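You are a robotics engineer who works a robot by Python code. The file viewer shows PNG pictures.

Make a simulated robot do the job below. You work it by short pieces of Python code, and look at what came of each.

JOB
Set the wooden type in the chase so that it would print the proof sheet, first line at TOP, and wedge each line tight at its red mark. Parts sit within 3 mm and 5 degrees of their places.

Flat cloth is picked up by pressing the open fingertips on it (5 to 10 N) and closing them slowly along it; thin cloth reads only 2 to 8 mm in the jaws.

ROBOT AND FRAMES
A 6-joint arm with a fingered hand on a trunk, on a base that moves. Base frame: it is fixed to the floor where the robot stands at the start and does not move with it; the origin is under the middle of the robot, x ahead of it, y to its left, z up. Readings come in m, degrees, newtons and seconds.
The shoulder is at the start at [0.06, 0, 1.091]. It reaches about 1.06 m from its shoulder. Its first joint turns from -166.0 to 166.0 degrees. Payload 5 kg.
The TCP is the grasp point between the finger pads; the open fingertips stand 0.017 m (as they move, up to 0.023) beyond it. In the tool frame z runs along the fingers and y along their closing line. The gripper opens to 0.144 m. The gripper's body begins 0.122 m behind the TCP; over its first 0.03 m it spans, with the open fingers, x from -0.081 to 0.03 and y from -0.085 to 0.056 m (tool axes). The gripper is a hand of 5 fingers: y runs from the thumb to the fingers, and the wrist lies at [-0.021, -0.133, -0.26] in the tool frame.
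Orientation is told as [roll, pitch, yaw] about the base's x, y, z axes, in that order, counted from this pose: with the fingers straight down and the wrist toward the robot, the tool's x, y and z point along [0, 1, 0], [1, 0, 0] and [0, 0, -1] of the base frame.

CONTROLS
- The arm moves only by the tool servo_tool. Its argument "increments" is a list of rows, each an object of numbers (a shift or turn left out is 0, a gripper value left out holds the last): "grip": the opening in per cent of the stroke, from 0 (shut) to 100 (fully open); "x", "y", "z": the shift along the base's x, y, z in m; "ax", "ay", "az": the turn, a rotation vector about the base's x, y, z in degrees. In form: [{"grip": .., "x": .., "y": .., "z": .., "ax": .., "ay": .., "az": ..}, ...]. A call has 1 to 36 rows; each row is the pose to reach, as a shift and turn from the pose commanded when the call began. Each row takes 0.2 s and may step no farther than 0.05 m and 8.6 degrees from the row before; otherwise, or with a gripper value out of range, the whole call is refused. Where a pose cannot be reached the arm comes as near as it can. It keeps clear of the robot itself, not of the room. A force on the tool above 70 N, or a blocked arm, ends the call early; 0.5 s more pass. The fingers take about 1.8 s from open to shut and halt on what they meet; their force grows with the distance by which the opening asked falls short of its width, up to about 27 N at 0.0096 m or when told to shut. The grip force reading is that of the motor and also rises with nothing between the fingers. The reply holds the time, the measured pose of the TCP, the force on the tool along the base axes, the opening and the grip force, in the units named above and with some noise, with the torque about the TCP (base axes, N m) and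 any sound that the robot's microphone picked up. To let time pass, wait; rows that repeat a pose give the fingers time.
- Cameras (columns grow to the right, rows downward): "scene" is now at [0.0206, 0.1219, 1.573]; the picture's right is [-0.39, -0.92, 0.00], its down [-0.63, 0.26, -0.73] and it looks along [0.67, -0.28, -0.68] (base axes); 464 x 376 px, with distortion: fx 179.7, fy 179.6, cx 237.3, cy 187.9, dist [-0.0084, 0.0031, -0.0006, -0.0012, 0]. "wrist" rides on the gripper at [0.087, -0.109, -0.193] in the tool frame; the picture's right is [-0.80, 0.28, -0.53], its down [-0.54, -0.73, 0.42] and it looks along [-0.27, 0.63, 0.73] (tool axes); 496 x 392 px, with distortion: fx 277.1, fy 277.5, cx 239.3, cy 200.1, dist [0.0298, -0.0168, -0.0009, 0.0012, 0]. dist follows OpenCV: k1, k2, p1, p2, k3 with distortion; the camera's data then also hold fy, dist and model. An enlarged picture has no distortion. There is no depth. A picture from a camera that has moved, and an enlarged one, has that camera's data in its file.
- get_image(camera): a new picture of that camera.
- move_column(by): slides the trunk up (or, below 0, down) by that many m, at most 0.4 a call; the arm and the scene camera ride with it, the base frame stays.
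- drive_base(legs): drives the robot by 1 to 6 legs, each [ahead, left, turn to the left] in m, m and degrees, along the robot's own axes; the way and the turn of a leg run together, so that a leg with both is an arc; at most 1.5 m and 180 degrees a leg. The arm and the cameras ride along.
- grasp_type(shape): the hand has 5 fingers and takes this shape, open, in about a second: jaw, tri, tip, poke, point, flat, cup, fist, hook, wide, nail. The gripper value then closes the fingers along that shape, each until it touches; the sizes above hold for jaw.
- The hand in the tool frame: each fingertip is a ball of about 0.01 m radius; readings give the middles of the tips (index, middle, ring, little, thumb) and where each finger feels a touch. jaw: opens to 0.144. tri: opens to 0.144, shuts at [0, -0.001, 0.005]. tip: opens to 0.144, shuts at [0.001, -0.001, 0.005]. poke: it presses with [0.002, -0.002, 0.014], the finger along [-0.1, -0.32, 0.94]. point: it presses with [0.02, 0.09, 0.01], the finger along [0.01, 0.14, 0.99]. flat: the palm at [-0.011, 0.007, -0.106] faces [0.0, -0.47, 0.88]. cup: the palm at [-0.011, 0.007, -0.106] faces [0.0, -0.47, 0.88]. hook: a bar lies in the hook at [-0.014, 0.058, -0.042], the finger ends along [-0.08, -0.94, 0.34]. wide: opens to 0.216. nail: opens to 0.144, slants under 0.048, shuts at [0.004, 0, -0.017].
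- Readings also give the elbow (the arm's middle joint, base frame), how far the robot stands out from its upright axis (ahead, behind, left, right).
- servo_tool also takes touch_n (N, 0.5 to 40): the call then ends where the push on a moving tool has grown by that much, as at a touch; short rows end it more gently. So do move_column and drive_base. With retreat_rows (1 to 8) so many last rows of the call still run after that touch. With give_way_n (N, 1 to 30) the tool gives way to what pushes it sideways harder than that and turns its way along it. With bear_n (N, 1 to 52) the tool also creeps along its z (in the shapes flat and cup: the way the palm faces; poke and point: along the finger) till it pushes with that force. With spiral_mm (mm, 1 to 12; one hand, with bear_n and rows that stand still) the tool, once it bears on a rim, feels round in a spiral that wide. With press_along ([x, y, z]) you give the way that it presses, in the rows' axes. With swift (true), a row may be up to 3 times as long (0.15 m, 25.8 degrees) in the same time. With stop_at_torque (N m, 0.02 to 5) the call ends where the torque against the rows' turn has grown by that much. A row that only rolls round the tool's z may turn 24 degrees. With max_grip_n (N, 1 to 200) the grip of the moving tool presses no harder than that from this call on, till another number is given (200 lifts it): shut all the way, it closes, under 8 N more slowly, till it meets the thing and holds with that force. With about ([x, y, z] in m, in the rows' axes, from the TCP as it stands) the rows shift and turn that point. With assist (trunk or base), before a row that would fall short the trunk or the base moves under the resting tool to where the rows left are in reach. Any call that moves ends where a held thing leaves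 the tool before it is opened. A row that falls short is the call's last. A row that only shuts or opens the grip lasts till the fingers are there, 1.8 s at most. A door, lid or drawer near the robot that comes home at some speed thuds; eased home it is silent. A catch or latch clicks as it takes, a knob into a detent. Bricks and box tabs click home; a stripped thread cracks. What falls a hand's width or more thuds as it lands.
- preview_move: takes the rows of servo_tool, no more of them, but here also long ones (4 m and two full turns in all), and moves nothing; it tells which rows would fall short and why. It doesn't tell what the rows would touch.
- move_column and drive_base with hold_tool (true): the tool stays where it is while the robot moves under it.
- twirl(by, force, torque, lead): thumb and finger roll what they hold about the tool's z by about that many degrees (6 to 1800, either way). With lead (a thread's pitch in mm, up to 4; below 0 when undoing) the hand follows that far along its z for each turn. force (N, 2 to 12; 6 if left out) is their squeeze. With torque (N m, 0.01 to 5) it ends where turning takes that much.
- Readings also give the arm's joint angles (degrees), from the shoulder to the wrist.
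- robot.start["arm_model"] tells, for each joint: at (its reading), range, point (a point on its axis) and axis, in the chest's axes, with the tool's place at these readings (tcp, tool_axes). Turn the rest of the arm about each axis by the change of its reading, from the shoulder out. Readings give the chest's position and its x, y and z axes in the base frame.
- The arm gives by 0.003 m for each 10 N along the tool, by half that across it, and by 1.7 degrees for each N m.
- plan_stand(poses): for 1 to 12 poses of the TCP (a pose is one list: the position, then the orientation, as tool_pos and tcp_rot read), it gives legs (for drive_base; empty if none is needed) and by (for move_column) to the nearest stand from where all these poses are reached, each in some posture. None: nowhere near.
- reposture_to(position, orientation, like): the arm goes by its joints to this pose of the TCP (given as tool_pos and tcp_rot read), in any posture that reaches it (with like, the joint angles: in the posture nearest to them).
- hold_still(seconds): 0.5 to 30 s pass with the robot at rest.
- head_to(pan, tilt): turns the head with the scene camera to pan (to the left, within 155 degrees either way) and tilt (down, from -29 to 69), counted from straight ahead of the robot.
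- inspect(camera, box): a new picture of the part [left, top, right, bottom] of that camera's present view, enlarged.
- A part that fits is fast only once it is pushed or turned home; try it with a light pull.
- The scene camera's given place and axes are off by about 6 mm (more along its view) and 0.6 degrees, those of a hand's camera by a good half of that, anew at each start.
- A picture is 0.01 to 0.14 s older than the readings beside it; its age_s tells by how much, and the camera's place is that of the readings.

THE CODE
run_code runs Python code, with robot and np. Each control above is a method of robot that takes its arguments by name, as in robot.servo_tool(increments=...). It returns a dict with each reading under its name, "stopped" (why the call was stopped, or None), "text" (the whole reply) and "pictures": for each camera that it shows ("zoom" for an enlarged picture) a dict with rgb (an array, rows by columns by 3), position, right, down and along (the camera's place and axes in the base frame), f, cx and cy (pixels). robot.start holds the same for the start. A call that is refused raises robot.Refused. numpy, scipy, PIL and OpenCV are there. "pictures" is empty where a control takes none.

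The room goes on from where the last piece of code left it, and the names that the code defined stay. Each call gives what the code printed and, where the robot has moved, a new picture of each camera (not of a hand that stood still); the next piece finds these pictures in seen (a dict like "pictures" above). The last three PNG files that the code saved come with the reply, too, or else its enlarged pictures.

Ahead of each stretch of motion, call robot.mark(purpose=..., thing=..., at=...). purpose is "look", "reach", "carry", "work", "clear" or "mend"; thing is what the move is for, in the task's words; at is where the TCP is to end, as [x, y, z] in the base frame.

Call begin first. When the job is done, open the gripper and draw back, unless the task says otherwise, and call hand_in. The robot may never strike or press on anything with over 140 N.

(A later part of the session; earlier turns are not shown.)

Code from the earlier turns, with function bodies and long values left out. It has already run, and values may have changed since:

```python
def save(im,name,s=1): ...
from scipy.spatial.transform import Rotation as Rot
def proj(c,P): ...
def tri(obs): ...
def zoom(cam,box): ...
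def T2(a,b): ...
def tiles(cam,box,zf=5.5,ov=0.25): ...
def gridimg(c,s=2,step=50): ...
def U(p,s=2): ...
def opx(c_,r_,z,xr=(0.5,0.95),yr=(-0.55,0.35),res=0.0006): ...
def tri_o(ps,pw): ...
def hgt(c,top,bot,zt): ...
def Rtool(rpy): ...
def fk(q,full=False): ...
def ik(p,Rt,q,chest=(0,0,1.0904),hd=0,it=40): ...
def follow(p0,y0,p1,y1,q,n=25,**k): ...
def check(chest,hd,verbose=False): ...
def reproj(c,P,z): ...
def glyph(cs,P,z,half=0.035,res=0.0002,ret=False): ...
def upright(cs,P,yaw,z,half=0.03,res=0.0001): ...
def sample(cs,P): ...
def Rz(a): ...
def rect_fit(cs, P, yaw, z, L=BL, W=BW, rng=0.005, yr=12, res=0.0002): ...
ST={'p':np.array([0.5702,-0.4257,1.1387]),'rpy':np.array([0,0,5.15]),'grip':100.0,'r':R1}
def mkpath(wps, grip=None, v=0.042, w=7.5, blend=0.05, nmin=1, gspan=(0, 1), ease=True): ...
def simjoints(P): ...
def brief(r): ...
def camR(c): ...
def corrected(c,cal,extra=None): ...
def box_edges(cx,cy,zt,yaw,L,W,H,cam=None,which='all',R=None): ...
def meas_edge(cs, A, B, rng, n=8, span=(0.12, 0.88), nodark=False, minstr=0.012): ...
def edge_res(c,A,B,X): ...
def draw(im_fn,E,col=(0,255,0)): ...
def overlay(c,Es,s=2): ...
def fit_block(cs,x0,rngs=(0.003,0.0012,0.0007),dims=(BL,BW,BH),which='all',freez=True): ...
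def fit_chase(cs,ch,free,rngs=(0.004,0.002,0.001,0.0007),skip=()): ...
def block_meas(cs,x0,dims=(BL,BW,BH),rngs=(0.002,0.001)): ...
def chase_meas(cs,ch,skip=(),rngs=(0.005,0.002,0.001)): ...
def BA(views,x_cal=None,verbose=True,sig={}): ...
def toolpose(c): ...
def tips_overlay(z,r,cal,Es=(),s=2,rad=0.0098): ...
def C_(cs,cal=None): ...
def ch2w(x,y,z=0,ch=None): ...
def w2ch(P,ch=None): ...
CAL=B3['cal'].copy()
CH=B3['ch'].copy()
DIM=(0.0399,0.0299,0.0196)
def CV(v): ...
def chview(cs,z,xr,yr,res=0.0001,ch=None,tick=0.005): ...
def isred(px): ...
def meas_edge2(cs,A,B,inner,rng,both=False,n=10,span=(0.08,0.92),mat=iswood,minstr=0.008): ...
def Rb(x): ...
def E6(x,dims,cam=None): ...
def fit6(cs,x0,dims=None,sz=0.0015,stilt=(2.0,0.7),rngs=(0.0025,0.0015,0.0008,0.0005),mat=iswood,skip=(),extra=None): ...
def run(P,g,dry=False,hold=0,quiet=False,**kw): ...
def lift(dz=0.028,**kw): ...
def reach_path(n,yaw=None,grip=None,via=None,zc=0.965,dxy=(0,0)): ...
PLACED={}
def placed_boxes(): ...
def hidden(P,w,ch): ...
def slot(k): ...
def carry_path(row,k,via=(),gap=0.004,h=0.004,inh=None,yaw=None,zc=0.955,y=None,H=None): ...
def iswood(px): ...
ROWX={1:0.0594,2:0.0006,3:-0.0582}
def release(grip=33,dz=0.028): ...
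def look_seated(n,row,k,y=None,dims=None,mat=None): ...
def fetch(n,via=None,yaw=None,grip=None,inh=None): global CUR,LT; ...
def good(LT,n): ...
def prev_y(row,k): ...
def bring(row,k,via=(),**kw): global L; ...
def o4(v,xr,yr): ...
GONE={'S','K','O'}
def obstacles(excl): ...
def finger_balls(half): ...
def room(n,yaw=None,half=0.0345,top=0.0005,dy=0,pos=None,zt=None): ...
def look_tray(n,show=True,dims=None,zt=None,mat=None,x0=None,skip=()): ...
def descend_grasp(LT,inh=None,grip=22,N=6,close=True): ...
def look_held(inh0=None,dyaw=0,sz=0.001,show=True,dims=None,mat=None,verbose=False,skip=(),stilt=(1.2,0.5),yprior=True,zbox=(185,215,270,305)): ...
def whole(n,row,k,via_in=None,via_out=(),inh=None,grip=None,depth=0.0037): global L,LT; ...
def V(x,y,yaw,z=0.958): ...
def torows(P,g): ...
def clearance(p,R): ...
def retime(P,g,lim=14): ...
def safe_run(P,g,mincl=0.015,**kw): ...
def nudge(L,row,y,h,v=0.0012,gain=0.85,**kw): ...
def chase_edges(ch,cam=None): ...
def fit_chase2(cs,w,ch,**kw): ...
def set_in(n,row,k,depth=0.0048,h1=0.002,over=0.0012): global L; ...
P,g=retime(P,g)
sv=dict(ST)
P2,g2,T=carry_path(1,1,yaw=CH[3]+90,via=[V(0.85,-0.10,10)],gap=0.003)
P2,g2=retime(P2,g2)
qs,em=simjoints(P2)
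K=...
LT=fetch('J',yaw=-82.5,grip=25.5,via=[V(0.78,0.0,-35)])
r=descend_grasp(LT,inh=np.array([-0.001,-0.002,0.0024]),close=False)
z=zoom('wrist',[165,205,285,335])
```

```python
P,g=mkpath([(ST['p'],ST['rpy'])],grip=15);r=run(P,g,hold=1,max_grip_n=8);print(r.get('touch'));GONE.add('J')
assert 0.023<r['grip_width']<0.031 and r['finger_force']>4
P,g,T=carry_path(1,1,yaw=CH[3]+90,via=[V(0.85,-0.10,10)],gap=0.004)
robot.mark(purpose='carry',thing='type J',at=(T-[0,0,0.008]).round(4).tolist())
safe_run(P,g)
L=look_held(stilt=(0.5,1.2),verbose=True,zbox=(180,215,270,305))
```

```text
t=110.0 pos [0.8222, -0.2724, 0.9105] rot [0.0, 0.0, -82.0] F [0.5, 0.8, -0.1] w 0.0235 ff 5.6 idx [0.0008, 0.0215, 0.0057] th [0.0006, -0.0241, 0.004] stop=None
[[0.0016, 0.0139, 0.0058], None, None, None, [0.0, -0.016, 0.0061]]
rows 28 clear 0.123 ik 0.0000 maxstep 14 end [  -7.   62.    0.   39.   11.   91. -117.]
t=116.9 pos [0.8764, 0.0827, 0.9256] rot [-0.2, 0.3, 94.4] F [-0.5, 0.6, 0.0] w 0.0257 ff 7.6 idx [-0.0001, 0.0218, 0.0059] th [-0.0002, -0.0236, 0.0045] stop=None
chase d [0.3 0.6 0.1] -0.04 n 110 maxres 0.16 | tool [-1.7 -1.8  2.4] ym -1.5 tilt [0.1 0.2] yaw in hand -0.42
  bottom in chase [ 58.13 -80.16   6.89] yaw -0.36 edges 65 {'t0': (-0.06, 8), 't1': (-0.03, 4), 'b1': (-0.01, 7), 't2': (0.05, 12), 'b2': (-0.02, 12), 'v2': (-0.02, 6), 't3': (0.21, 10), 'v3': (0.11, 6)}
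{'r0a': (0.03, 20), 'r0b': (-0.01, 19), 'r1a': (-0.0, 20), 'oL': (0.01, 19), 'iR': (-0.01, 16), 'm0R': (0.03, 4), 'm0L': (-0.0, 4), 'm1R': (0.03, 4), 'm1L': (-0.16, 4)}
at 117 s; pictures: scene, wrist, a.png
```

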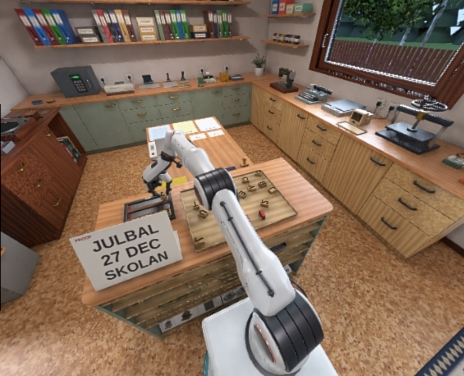

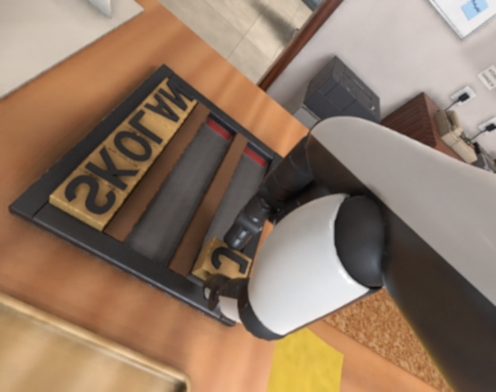

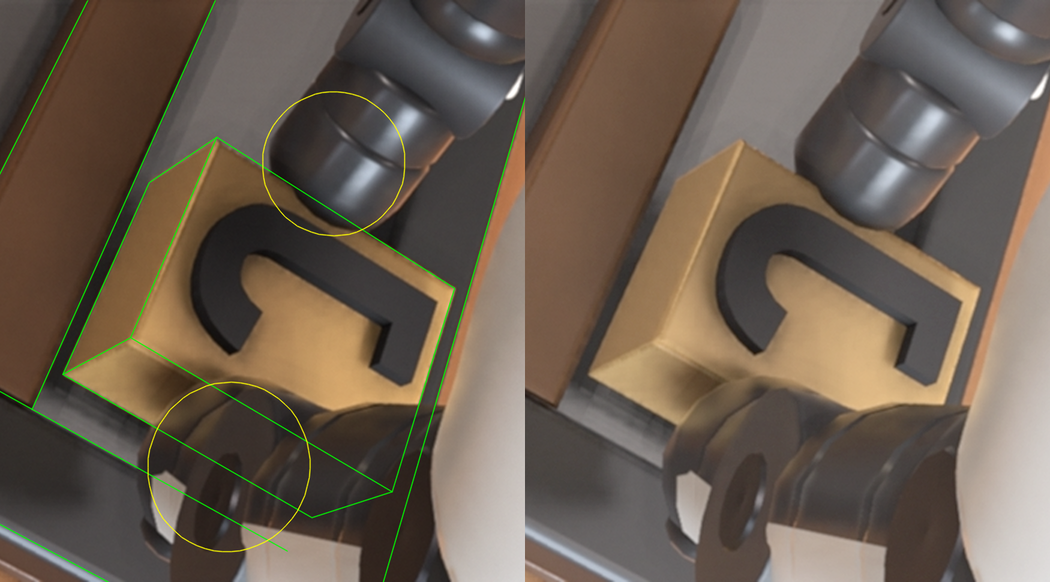

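```python
HK={}
def set_in(n,row,k,depth=0.0048,h1=0.002,over=0.0012):
    global L
    y=prev_y(row,k)+0.0025
    assert abs(L['b'][0]-ROWX[row])<0.004 and abs(L['yaw'])<4 and abs(L['x'][4])<5
    for it in range(3):
        ex=abs(L['b'][0]-ROWX[row])
        if ex<0.0008 and abs(L['yaw'])<1.2 and L['b'][2]<0.0048 and y-0.002<L['b'][1]<y+0.006: break
        nudge(L,row,float(np.clip(L['b'][1],y,y+0.002)),min(h1,max(0.0015,L['b'][2]-0.0005)),quiet=True);L=look_held(inh0=L['inh'],dyaw=L['dyaw'],**HK)
    y1=L['b'][1];slide=min(0,slot(k)-over-y1)
    d=np.array([ROWX[row],y1,0.0])-L['b'];d[2]=-min(0.002,max(0,L['b'][2]-0.0008));T=ST['p']+Rz(CH[3])@d;yw=ST['rpy'][2]-L['yaw']*0.7
    T2=T+[0,0,-depth-L['b'][2]-d[2]];T3=T2+Rz(CH[3])@np.array([0,slide,0]);o=[*ST['rpy'][:2],yw]
    Ps=[np.r_[T,o]]+[np.r_[T+(T2-T)*s,o] for s in (0.3,0.65,1)]+[np.r_[T2+(T3-T2)*s,o] for s in (0.4,0.8,1)]
    r=run(np.array(Ps),np.full(len(Ps),ST['grip']),touch_n=5)
    L=look_held(inh0=L['inh'],dyaw=L['dyaw'],**dict(HK,stilt=(2,1.2),skip=('b2',) if depth>0.004 else ()))
    ok=L['b'][2]<-min(0.002,depth/2) and abs(L['x'][5])<2.5 and abs(L['b'][0]-ROWX[row])<0.0012
    print('engaged',ok);return ok
HK=dict(stilt=(0.5,1.2),zbox=(180,215,270,305))
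if set_in('J',1,1,over=0.0004): release(grip=25.5);look_seated('J',1,1)
HK={}
```

```text
nudge [ 1.1  0.5 -4.9] 0.0
chase d [ 1.1 -0.3  0.3] -0.04 n 111 maxres 0.11 | tool [-1.6 -1.7  2.4] ym -1.5 tilt [ 0.1 -0.3] yaw in hand -0.63
  bottom in chase [ 59.32 -79.33   0.8 ] yaw -0.58 edges 65 {}
t=120.0 pos [0.8768, 0.0855, 0.913] rot [0.0, 0.3, 94.9] F [-0.4, 0.0, 3.5] w 0.0249 ff 7.9 idx [-0.0004, 0.0212, 0.0046] th [-0.0012, -0.022, 0.0047] stop=stopped in row 6: the force on the tool changed by as much as was asked; the commanded pose now lies on the row's line, as far along as the tool got
chase d [ 1.6 -0.  -0.4] -0.04 n 108 maxres 0.11 | tool [-1.  -1.3  3.4] ym -1.0 tilt [-0.9  0.1] yaw in hand -4.04
  bottom in chase [ 58.19 -78.67  -4.05] yaw -3.54 edges 33 {}
engaged False
at 120 s; pictures: scene, wrist, a.png
```

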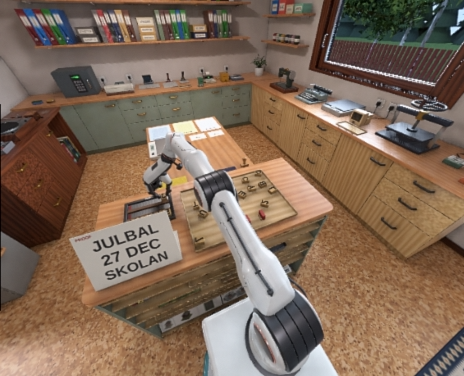

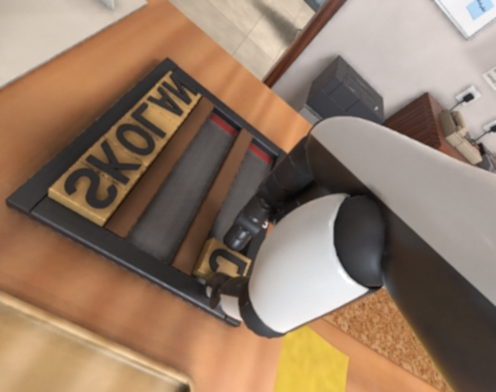

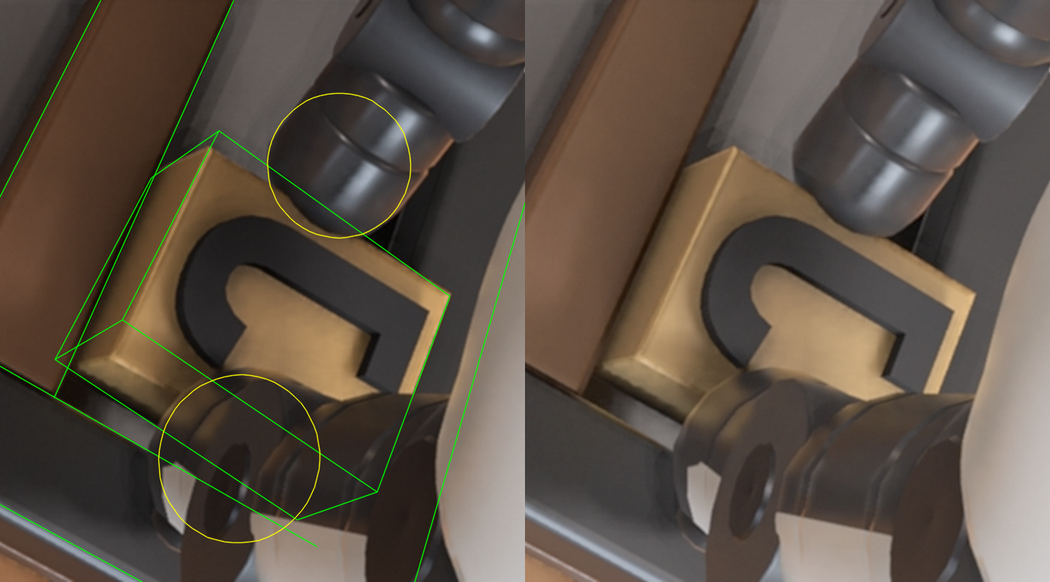

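```python
z=L['z'];print(ST['r']['text'])
best=[]
for tx in (-12,-6,0,6,12):
  for ty_ in (-6,0,6):
    x,rs=fit6(C_([z]),[*(L['pt']+L['Rt']@np.array([-0.0005,-0.003,0.003])),CH[3],tx,ty_],sz=0.002,stilt=(8,8),skip=('b2',))
    n=sum(v[1] for v in rs.values() if abs(v[0])<0.25);best.append((n,x,rs))
best.sort(key=lambda b:-b[0])
for n,x,rs in best[:4]: print(n,x[3:].round(1),(w2ch(x[:3],L['c'])*1e3).round(1),(w2ch(x[:3]-Rb(x)@[0,0,0.0196],L['c'])*1e3).round(1),rs)
save(np.hstack([tips_overlay(z,ST['r'],CAL,[E6(best[0][1],DIM,z['position'])])[:,60:760],(255*(gridimg(z)[:,60:760]/255.)**0.7)]),'a.png')
s=robot.get_image(camera='scene')['pictures']['scene'];uv=proj(s,L['pt'])
save(gridimg(zoom('scene',[uv[0]-22,uv[1]-20,uv[0]+22,uv[1]+16])),'b.png')
```

```text
time: 120.0
tool_pos: [0.8768, 0.0855, 0.913]
tcp_rot: [0.0, 0.3, 94.9]
contact_force: [-0.4, 0.0, 3.5]
wrist_torque: [-0.03, 0.02, -0.01]
grip_width: 0.0249
finger_force: 7.9
shape: tip
fingertips: [[-0.0004, 0.0212, 0.0046], [-0.0126, -0.0029, -0.0829], [-0.0364, -0.0059, -0.0925], [-0.0518, -0.0086, -0.0995], [-0.0012, -0.022, 0.0047]]
touch: [[-0.0001, 0.0123, 0.007], -, -, -, [-0.0013, -0.0148, 0.0089]]
joint angles: [-7.3, 62.7, 0.0, 38.5, 10.5, 91.2, -117.9]
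elbow: [0.5064, -0.1371, 1.2181]
joints allow a turn about the tool's z of: [60.0, 0.0]
trunk travel left (down, up): [-0.5, 0.09]
robot x, y, heading: [0.1237, -0.2137, 5.2]
stands out: [0.866, 0.319, 0.319, 0.319]
chest position: [0.1248, -0.2115, 1.0917]
chest axes: [[0.9959, 0.0904, -0.0016], [-0.0904, 0.9959, -0.0008], [0.0015, 0.001, 1.0]]
head pan, tilt: [-22.7, 43.0]
stopped in row 6: the force on the tool changed by as much as was asked; the commanded pose now lies on the row's line, as far along as the tool got
42 [ 4.9  2.1 -1. ] [ 58.6 -79.9  15.2] [ 58.9 -79.2  -4.4] {'t0': (0.09, 7), 't1': (0.02, 4), 't2': (0.11, 12), 'v2': (-0.06, 6), 't3': (-0.0, 9), 'v3': (0.02, 4)}
42 [ 4.9  2.1 -0.9] [ 58.6 -79.9  15.2] [ 58.9 -79.1  -4.4] {'t0': (0.08, 7), 't1': (0.03, 4), 't2': (0.1, 12), 'v2': (-0.01, 5), 't3': (0.01, 9), 'v3': (0.02, 5)}
41 [ 5.   2.  -0.9] [ 58.5 -79.9  15.3] [ 58.8 -79.2  -4.3] {'t0': (0.08, 7), 't1': (0.05, 3), 't2': (0.09, 12), 'v2': (-0.03, 5), 't3': (0.01, 9), 'v3': (0.01, 5)}
41 [ 5.5 10.2 -0.2] [ 58.5 -80.4  14.5] [ 58.5 -77.   -4.7] {'t0': (-0.01, 6), 't1': (0.13, 3), 'b1': (0.05, 5), 't2': (0.18, 12), 'v2': (0.31, 6), 't3': (0.08, 9), 'v3': (0.05, 6)}
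at 120 s; pictures: a.png, b.png
```

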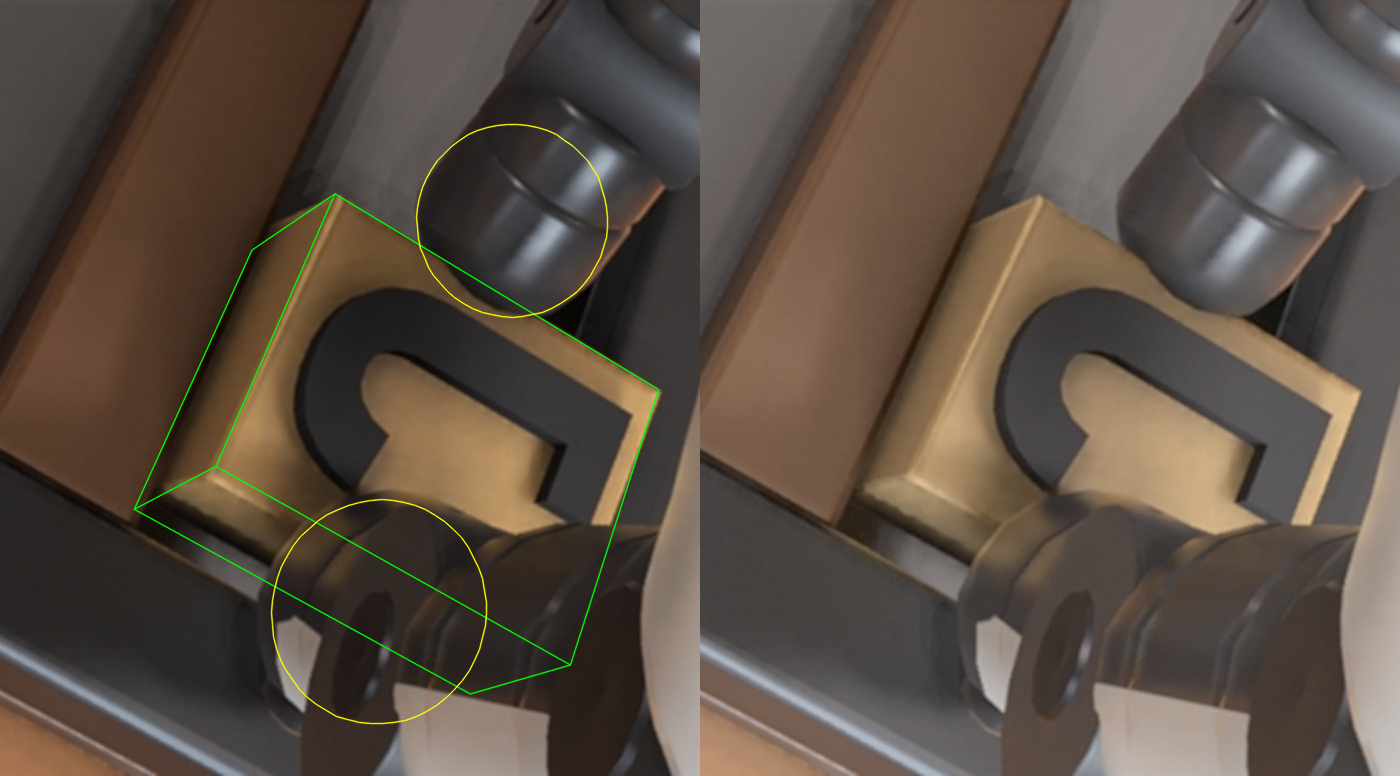

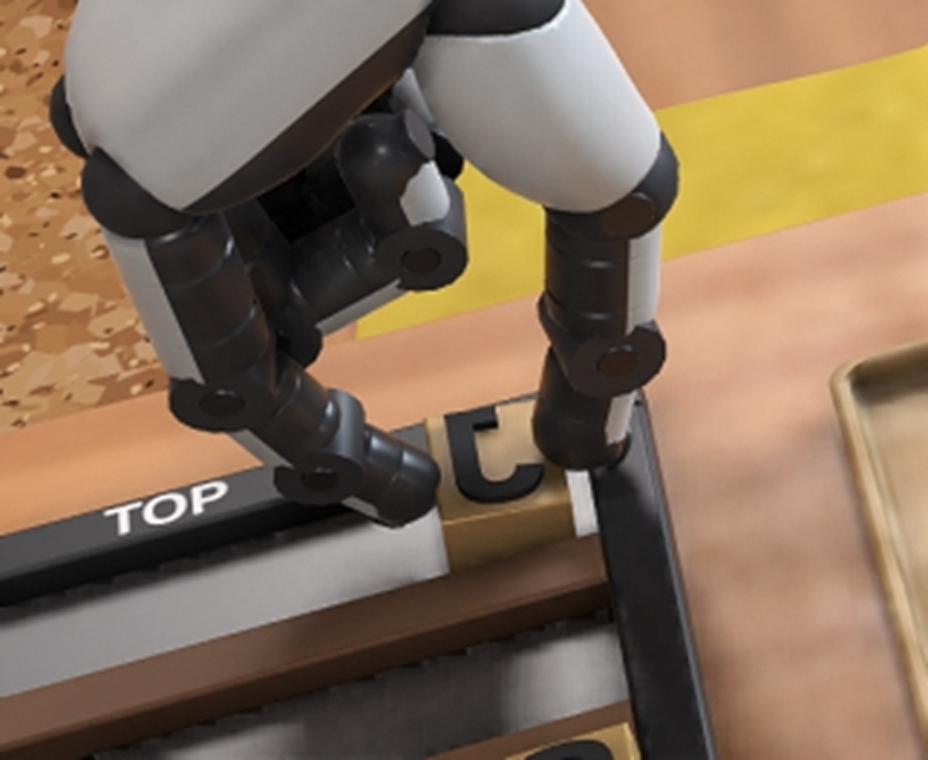

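```python
release(grip=25.5);look_seated('J',1,1,y=-0.078)
```

```text
t=121.9 pos [0.8768, 0.0852, 0.9403] rot [0.0, 0.3, 94.9] F [-0.4, 0.5, -0.2] w 0.0372 ff 0.0 idx [0.0012, 0.0294, 0.0061] th [0.0, -0.0287, 0.0047] stop=None
J seated top [ 59.59 -77.3   10.14] slot -78.0 yaw 1.5 {'t0': (-0.04, 8), 't1': (-0.29, 8), 'b1': (-0.07, 8), 'v1': (0.26, 3), 't2': (-0.3, 12), 'v2': (0.48, 4), 't3': (-0.03, 12), 'v3': (0.32, 5)}
at 122 s; pictures: scene, wrist, b.png
```

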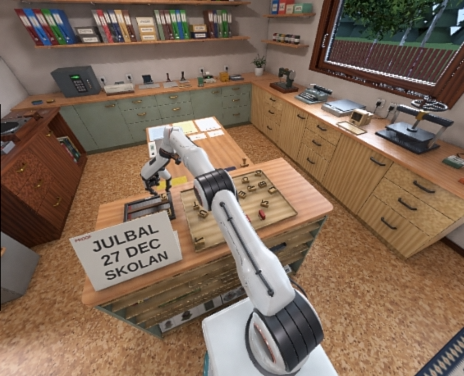

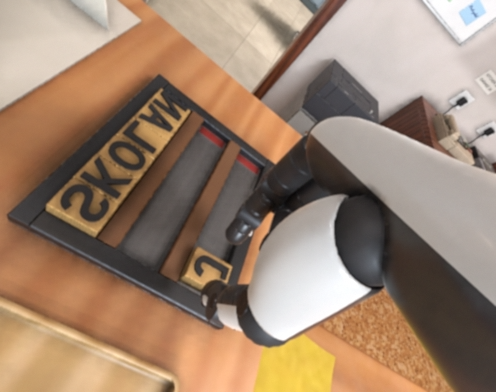

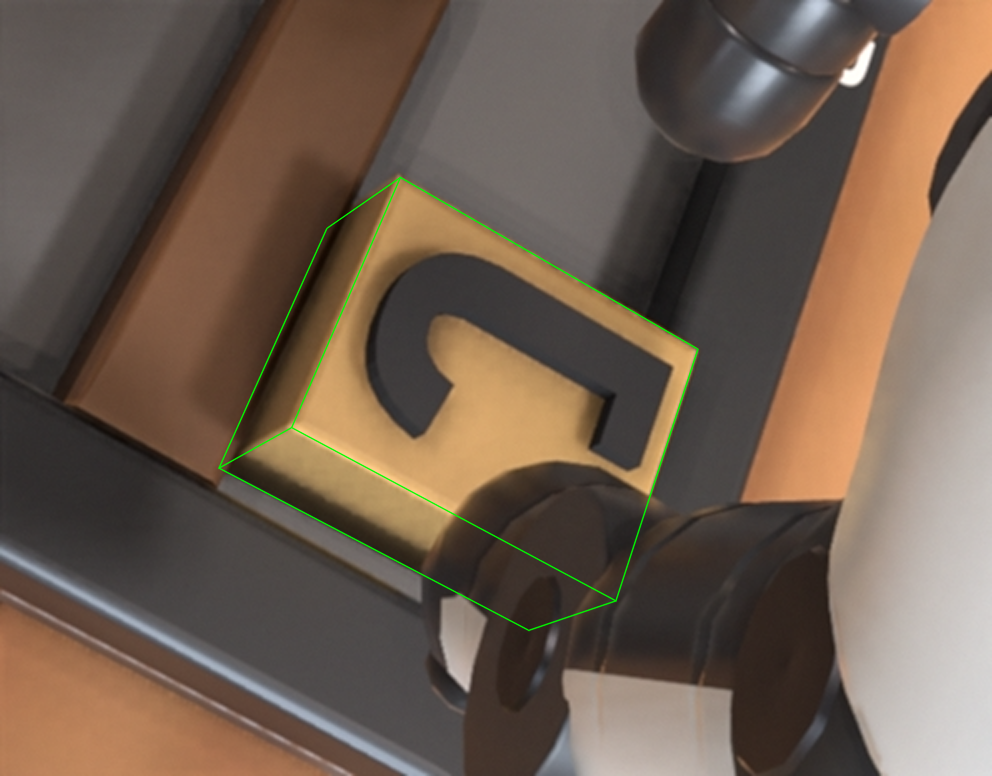

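```python
def torows(P,g):
    Rc=Rtool(ST['rpy']);rows=[];last=ST['grip'];prev=np.zeros(3)
    for k,gi in zip(P,g):
        d=k[:3]-ST['p'];rv=Rot.from_matrix(Rtool(k[3:])@Rc.T).as_rotvec(degrees=True);a=np.linalg.norm(rv)
        if a>1e-6:
            alt=rv*(1-360/a)
            if np.linalg.norm(alt-prev)<np.linalg.norm(rv-prev): rv=alt
        prev=rv
        row=dict(x=float(d[0]),y=float(d[1]),z=float(d[2]),ax=float(rv[0]),ay=float(rv[1]),az=float(rv[2]))
        if abs(gi-last)>1e-6: row['grip']=float(np.clip(gi,0,100));last=gi
        rows.append(row)
    return rows
w=corrected(robot.get_image(camera='wrist')['pictures']['wrist'],CAL);ts=C_(tiles('wrist',[0,65,290,330],zf=4));c,_=fit_chase2(ts,w,CH)
save(chview(ts,0.010,(-0.10,0.10),(-0.12,0.12),res=0.0002,ch=c,tick=0.02),'b.png')
INH=np.array([-0.001,-0.0013,0.0015])
LT=fetch('U',grip=33,via=[V(0.80,-0.03,-20)]);assert good(LT,'U')
descend_grasp(LT,N=8);GONE.add('U')
L=bring(1,2,via=[V(0.80,-0.02,-60)])
```

```text
rows 36 clear 0.038 ik 0.0000 maxstep 14 end [-15.  40.   0.  76. -55. 123. 118.]
t=129.6 pos [0.7022, -0.0895, 0.934] rot [0.2, 0.1, -138.8] F [0.6, -0.2, -0.6] w 0.0484 ff 0.0 idx [-0.0001, 0.033, 0.0062] th [-0.0001, -0.0343, 0.0034] stop=None
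U d(mm) [2.4 1.1 0.5] in tool [ 1.7 -2.6 26.1] dyaw 0.69 camTCP-cmd [-0.8  0.7  1. ] {'t0': (0.02, 12), 'v0': (0.05, 6), 't1': (-0.15, 10), 't2': (0.02, 6), 'b2': (0.0, 8), 't3': (-0.12, 12), 'b3': (0.0, 12), 'v3': (0.08, 6)}
down at [ 0.7053 -0.0908  0.9097] F [-0.2, 0.3, 0.2]
t=132.1 pos [0.7053, -0.0914, 0.9087] rot [0.1, 0.1, -138.2] F [-1.2, -0.3, 0.5] w 0.0389 ff 8.6 idx [0.0002, 0.0277, 0.005] th [-0.001, -0.0292, 0.0039] stop=None
touch [[0.001, 0.0199, 0.0049], None, None, None, [0.0001, -0.0196, 0.0042]]
rows 23 clear 0.057 ik 0.0000 maxstep 10 end [-22.  39.   0.  79. -37.  35.  35.]
t=137.3 pos [0.8745, 0.1188, 0.9212] rot [-0.1, -0.1, 4.5] F [0.3, 0.3, -0.4] w 0.0382 ff 8.6 idx [0.0012, 0.028, 0.0052] th [-0.001, -0.0292, 0.0039] stop=None
chase d [-0.3 -1.7 -0.4] 0.01 n 87 maxres 0.31 | tool [-2.5 -1.4  0.7] ym -1.2 tilt [0.6 0. ] yaw in hand -0.47
  bottom in chase [ 57.72 -45.3    5.33] yaw -0.43 edges 62 {'t2': (0.48, 3), 't3': (0.46, 12)}
at 137 s; pictures: scene, wrist, b.png, c.png, a.png
```

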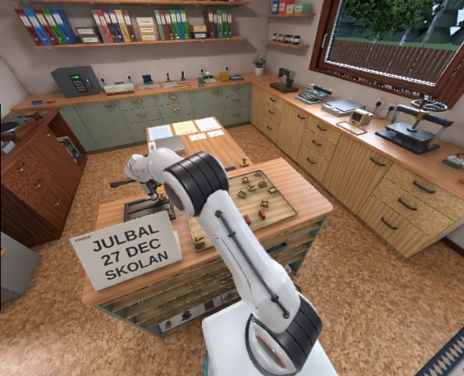

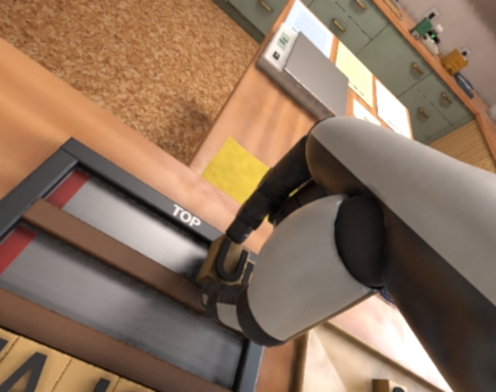

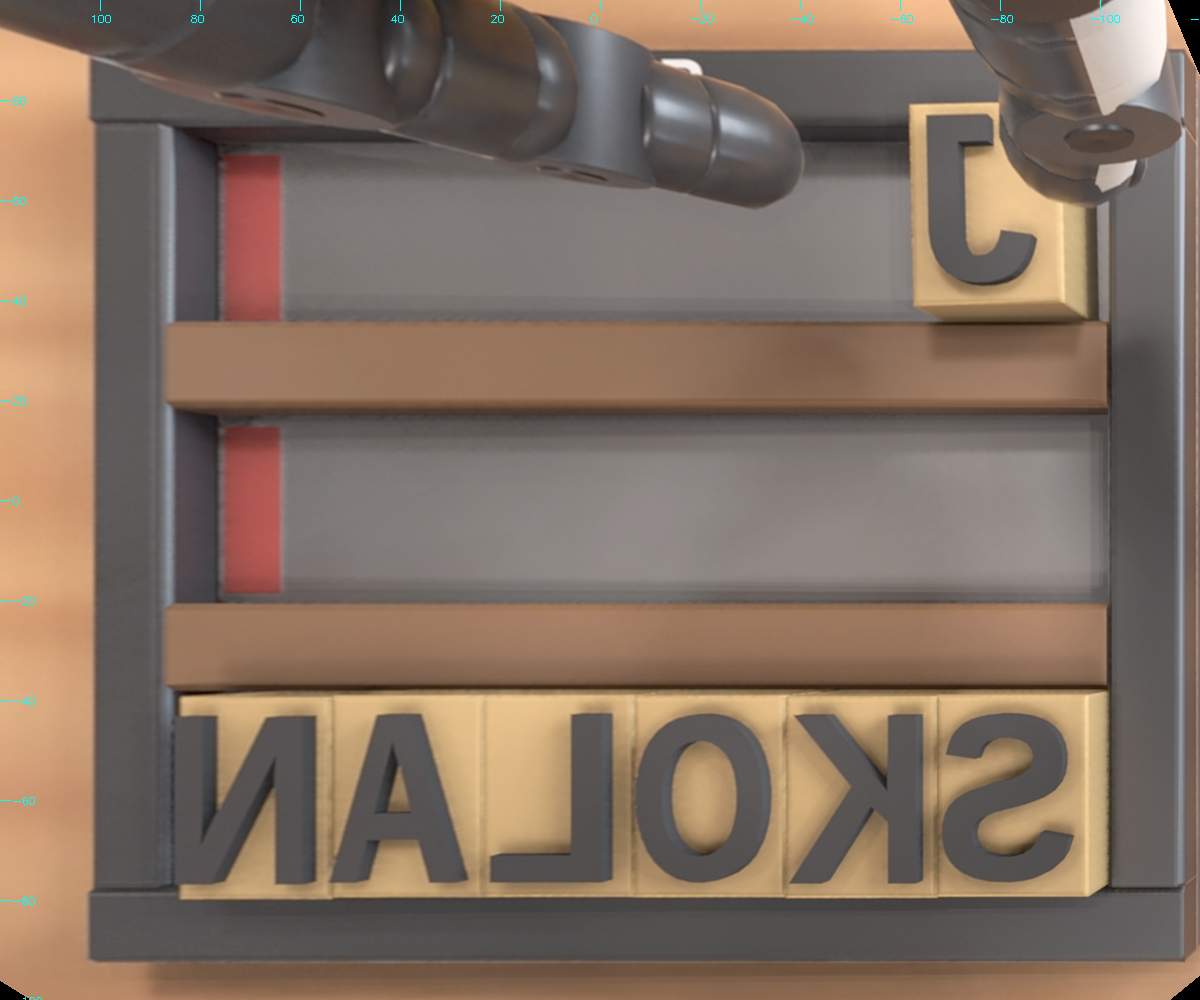

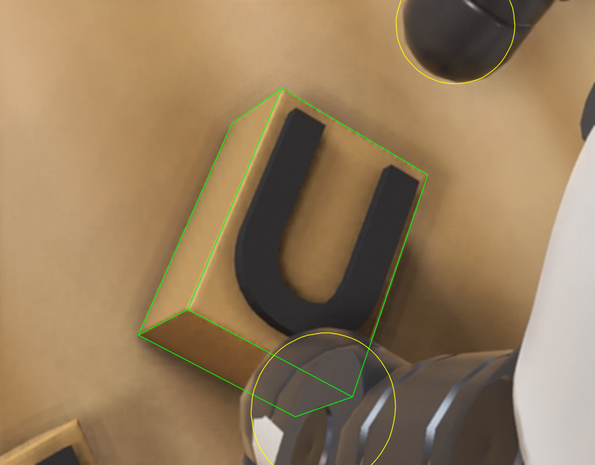

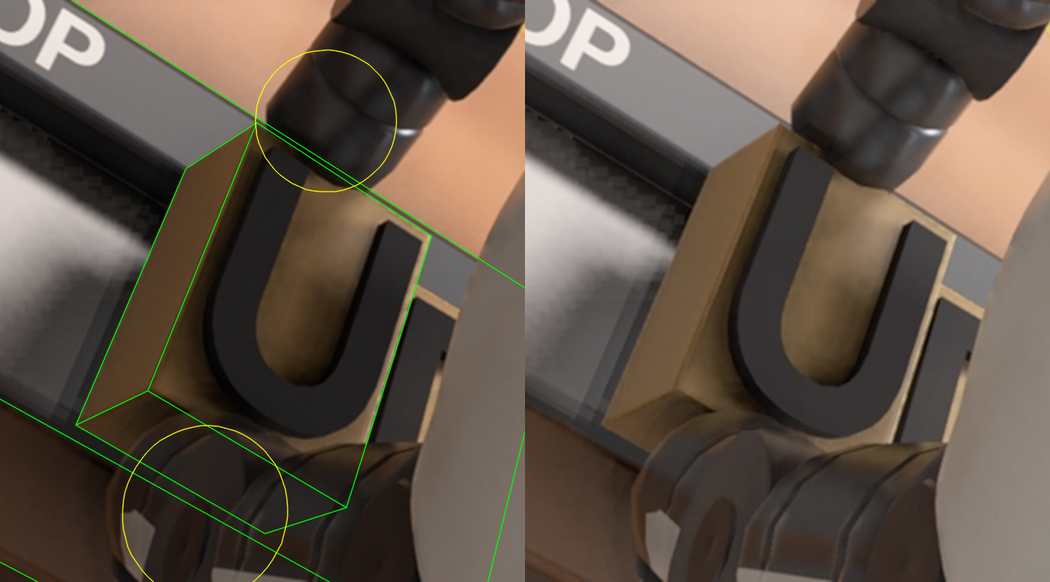

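```python
def autodepth(): return float(np.clip(L['inh'][2]+0.0027,0.0028,0.005))
if set_in('U',1,2,depth=autodepth(),over=0.0006): release();look_seated('U',1,2);PLACED['J']=(1,PLACED['U'][1]-0.030,DIM)
```

```text
nudge [ 1.4  0.5 -3.3] 0.0
chase d [ 1.2 -0.8 -1.5] 0.08 n 86 maxres 0.21 | tool [-2.4 -1.4  0.5] ym -1.2 tilt [0.7 0.1] yaw in hand -0.48
  bottom in chase [ 59.64 -45.35   2.35] yaw -0.44 edges 62 {'t3': (0.5, 12)}
t=140.0 pos [0.877, 0.1194, 0.9139] rot [-0.1, -0.1, 4.5] F [-1.2, -0.3, -0.5] w 0.0381 ff 7.9 idx [0.0008, 0.0277, 0.0052] th [-0.0004, -0.0305, 0.0042] stop=stopped in row 6: the force on the tool changed by as much as was asked; the commanded pose now lies on the row's line, as far along as the tool got
chase d [ 0.2 -0.2  0.1] 0.09 n 85 maxres 0.23 | tool [-2.6 -1.9  0.5] ym -2.1 tilt [ 0.4 -0.5] yaw in hand -0.17
  bottom in chase [ 59.06 -45.59  -2.96] yaw -0.14 edges 64 {}
engaged True
t=141.9 pos [0.8755, 0.1197, 0.9427] rot [0.0, -0.2, 4.5] F [0.3, 0.8, -0.4] w 0.0494 ff 0.0 idx [0.0013, 0.0337, 0.0047] th [-0.0003, -0.0353, 0.0033] stop=None
U seated top [ 59.66 -51.66   9.82] slot -52.1 yaw -0.4 {'t0': (-0.01, 10), 'v0': (-0.12, 3), 't1': (0.41, 10), 't2': (-0.08, 3), 't3': (-0.33, 2), 'b3': (0.03, 11), 'v3': (0.15, 5)}
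at 142 s; pictures: scene, wrist, a.png, b.png
```

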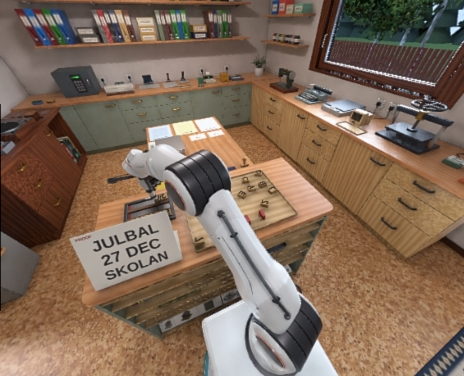

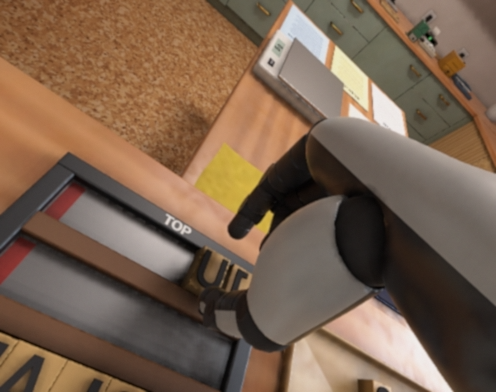

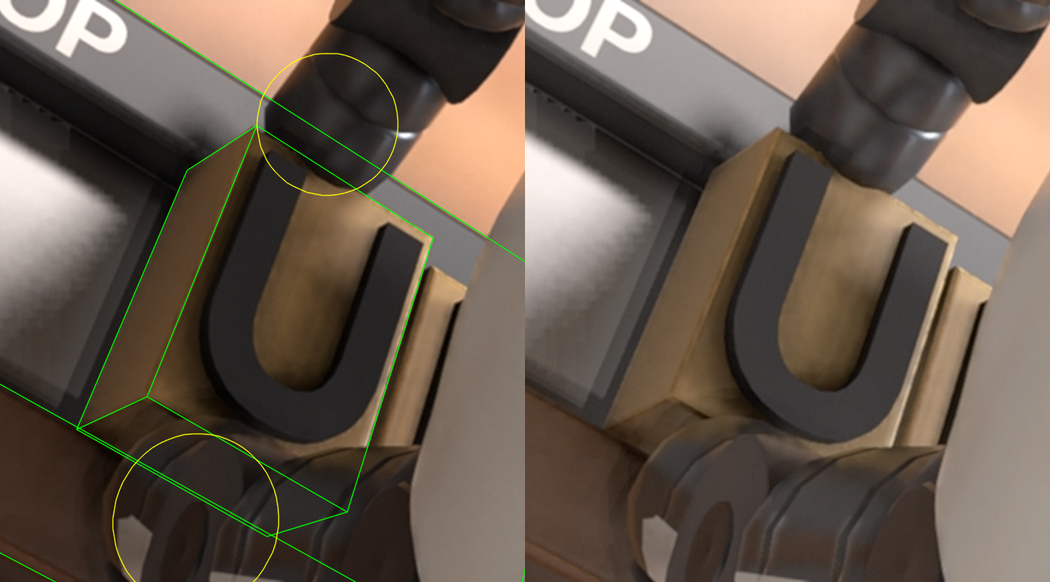

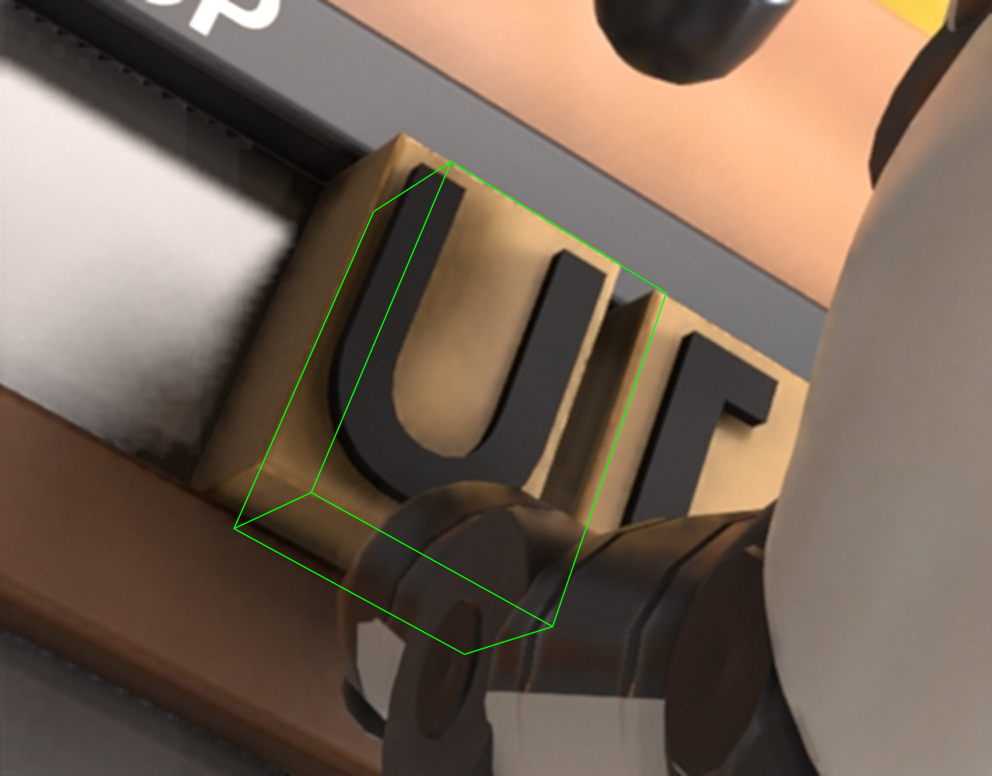

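```python
look_seated('U',1,2,y=-0.0453)
w=corrected(robot.get_image(camera='wrist')['pictures']['wrist'],CAL);ts=C_(tiles('wrist',[0,140,290,392],zf=4));c,_=fit_chase2(ts,w,CH)
save(chview(ts,0.010,(0.02,0.10),(-0.12,0.0),res=0.0001,ch=c,tick=0.01),'a.png')
print(room('L1',top=0.0015))
```

```text
U seated top [ 59.51 -45.06  10.14] slot -45.3 yaw -0.2 {'t0': (0.01, 12), 'v0': (0.1, 6), 't1': (-0.15, 10), 't2': (-0.13, 6), 't3': (0.55, 12), 'b3': (-0.05, 12), 'v3': (-0.13, 5)}
{}
at 142 s; pictures: b.png, a.png
```

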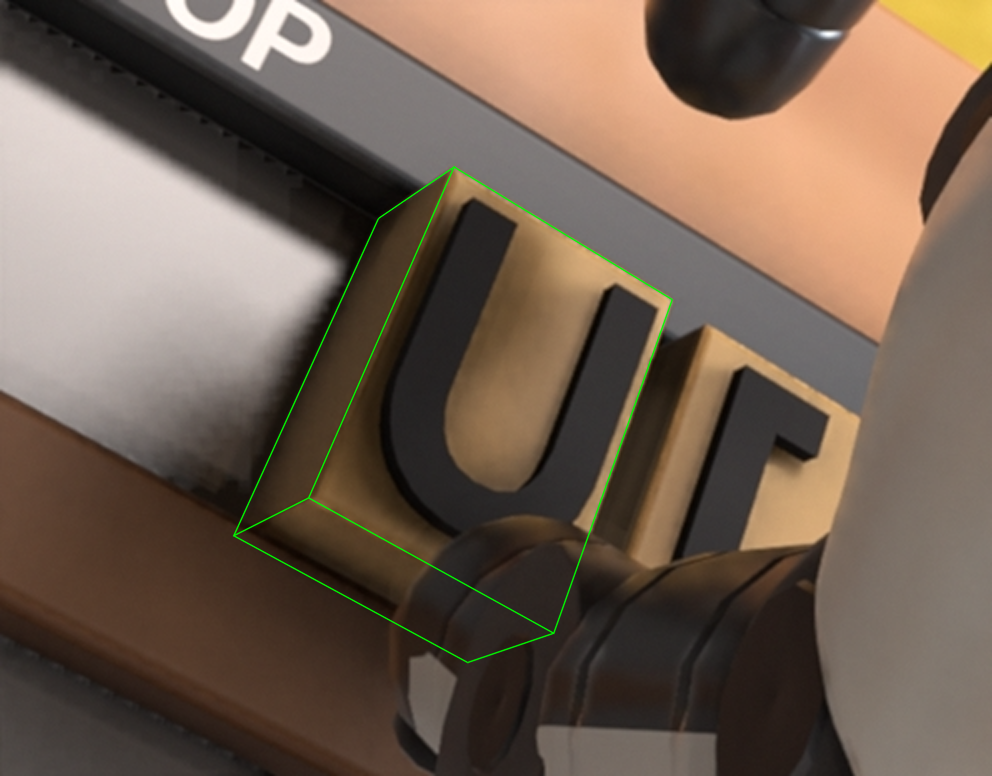

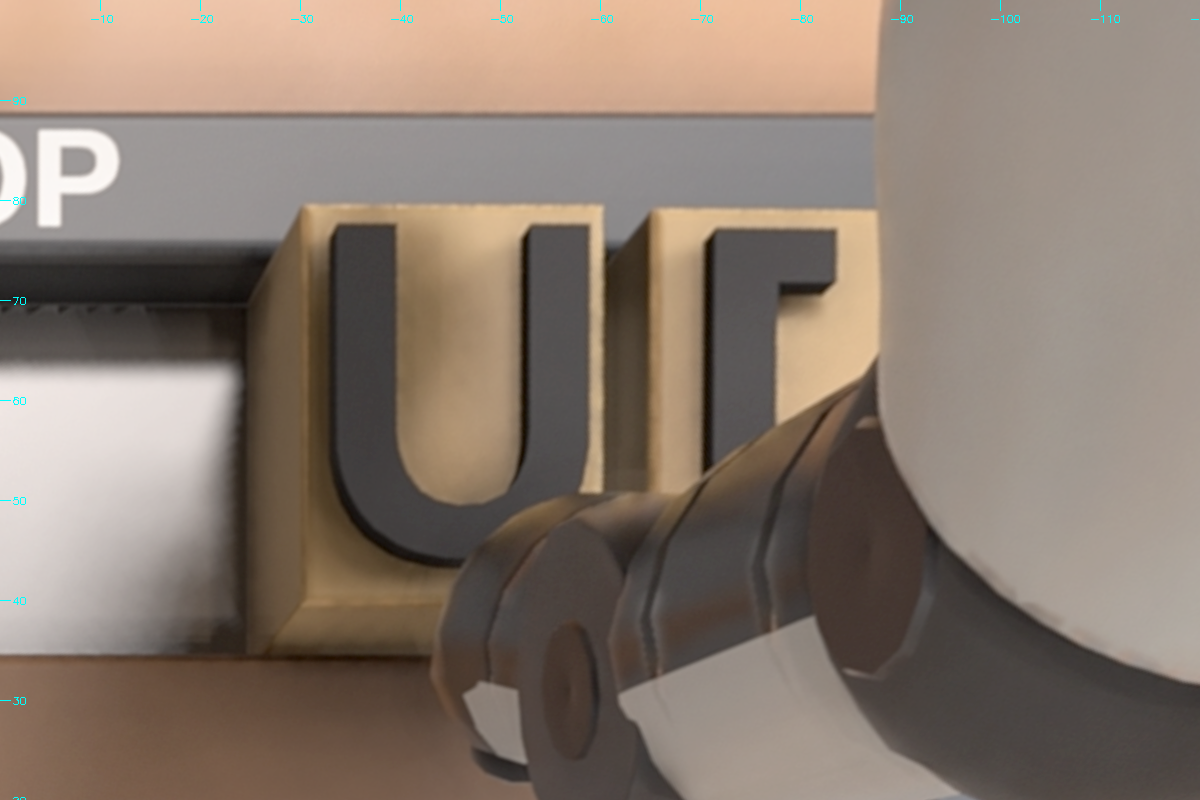

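```python
PLACED['J']=(1,-0.080,DIM)
def autodepth(): return float(np.clip(L['inh'][2]+0.002,0.0026,0.0045))
def set_in(n,row,k,depth=None,h1=0.002,over=0.0008):
    global L
    y=prev_y(row,k)+0.0025
    assert abs(L['b'][0]-ROWX[row])<0.004 and abs(L['yaw'])<4 and abs(L['x'][4])<5
    for it in range(3):
        ex=abs(L['b'][0]-ROWX[row])
        if ex<0.0008 and abs(L['yaw'])<1.2 and L['b'][2]<0.0048 and y-0.002<L['b'][1]<y+0.006: break
        nudge(L,row,float(np.clip(L['b'][1],y,y+0.002)),min(h1,max(0.0015,L['b'][2]-0.0005)),quiet=True);L=look_held(inh0=L['inh'],dyaw=L['dyaw'],**HK)
    depth=autodepth() if depth is None else depth
    y1=L['b'][1];slide=min(0,slot(k)-over-y1)
    d=np.array([ROWX[row],y1,0.0])-L['b'];d[2]=-min(0.002,max(0,L['b'][2]-0.0008));T=ST['p']+Rz(CH[3])@d;yw=ST['rpy'][2]-L['yaw']*0.7
    T2=T+[0,0,-depth-L['b'][2]-d[2]];T3=T2+Rz(CH[3])@np.array([0,slide,0]);o=[*ST['rpy'][:2],yw];m=int(np.clip(np.ceil(-slide/0.0025)+1,2,6))
    Ps=[np.r_[T,o]]+[np.r_[T+(T2-T)*s,o] for s in (0.35,0.7,1)]+[np.r_[T2+(T3-T2)*s,o] for s in np.sin(np.pi/2*np.arange(1,m+1)/m)]
    r=run(np.array(Ps),np.full(len(Ps),ST['grip']),touch_n=10)
    L=look_held(inh0=L['inh'],dyaw=L['dyaw'],**dict(HK,stilt=(2,1.2),skip=('b2',) if depth>0.004 else ()))
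    ok=L['b'][2]<-0.0012 and abs(L['x'][5])<2.5 and abs(L['x'][4])<6 and abs(L['b'][0]-ROWX[row])<0.0012
    print('engaged',ok);return ok
def finish(n,row,k,**kw):
    if set_in(n,row,k,**kw):
        y=L['b'][1];release();look_seated(n,row,k,y=y);return True
LT=fetch('L1',via=[V(0.84,-0.02,-35)]);assert good(LT,'L1')
descend_grasp(LT,N=8);GONE.add('L1')
L=bring(1,3,via=[V(0.84,-0.02,-35)]);finish('L1',1,3)
```

```text
rows 15 clear 0.104 ik 0.0000 maxstep 8 end [ -7.  35.   0.  84. -64.  86.  90.]
t=145.3 pos [0.8112, -0.2081, 0.9336] rot [0.0, 0.4, -87.4] F [0.4, 0.0, 0.4] w 0.0495 ff 0.1 idx [0.0013, 0.0337, 0.0047] th [-0.0003, -0.0353, 0.0033] stop=None
L1 d(mm) [ 0.6  1.7 -0.3] in tool [ 1.1 -2.3 25.8] dyaw 0.44 camTCP-cmd [-0.3 -0.8 -0.2] {'t0': (-0.03, 12), 'v0': (0.02, 6), 't1': (0.08, 10), 't2': (-0.05, 1), 'b2': (-0.07, 8), 't3': (-0.15, 12), 'b3': (0.14, 12), 'v3': (0.07, 5)}
down at [ 0.8119 -0.208   0.9099] F [0.0, -0.2, -0.2]
t=148.2 pos [0.8119, -0.2083, 0.91] rot [0.1, 0.2, -87.3] F [-0.3, 0.5, -0.3] w 0.0389 ff 8.0 idx [-0.0001, 0.0276, 0.0052] th [0.0004, -0.0279, 0.004] stop=None
touch [[0.0001, 0.0215, 0.0041], None, None, None, [-0.0002, -0.019, 0.0051]]
rows 16 clear 0.099 ik 0.0000 maxstep 9 end [-25.  41.   0.  76. -39.  38.  37.]
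t=151.9 pos [0.874, 0.1526, 0.9199] rot [0.0, 0.1, 4.4] F [0.0, -0.2, -0.6] w 0.0389 ff 7.8 idx [-0.0001, 0.0276, 0.0052] th [0.001, -0.028, 0.0034] stop=None
chase d [ 0.2  0.7 -0.7] 0.16 n 86 maxres 0.23 | tool [ 0.7 -1.   1.6] ym -0.9 tilt [0.7 0.1] yaw in hand -0.86
  bottom in chase [60.44 -9.48  2.06] yaw -0.97 edges 68 {'t3': (0.4, 12)}
nudge [-0.9 -1.1 -0.5] 0.8
chase d [-0.3  0.1  0.4] 0.10 n 85 maxres 0.19 | tool [ 0.6 -1.   1.7] ym -0.9 tilt [ 0.7 -0. ] yaw in hand -0.68
  bottom in chase [ 58.95 -11.05   1.71] yaw -0.23 edges 67 {'t3': (0.33, 12)}
t=155.1 pos [0.8731, 0.139, 0.9155] rot [0.1, 0.1, 5.4] F [0.5, 1.1, 3.1] w 0.0324 ff 5.2 idx [0.0001, 0.0259, 0.0056] th [-0.0003, -0.0256, 0.0034] stop=None
chase d [-0.7 -0.2 -0.4] 0.07 n 88 maxres 0.23 | tool [ 2.2 -0.7  2.2] ym -0.5 tilt [0.2 0.5] yaw in hand -0.59
  bottom in chase [ 58.6  -21.25  -1.57] yaw 0.32 edges 41 {}
engaged True
t=157.0 pos [0.8728, 0.1391, 0.941] rot [0.0, 0.1, 5.4] F [0.6, 0.9, -0.7] w 0.0475 ff 0.1 idx [-0.0001, 0.0339, 0.0054] th [0.001, -0.0357, 0.0035] stop=None
L1 seated top [ 59.83 -22.31  10.01] slot -21.3 yaw -0.8 {'t0': (-0.01, 12), 'v0': (-0.07, 4), 't1': (-0.22, 10), 't2': (-0.4, 4), 't3': (0.27, 8), 'b3': (-0.25, 12), 'v3': (0.21, 2)}
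at 157 s; pictures: scene, wrist, c.png, a.png, b.png
```

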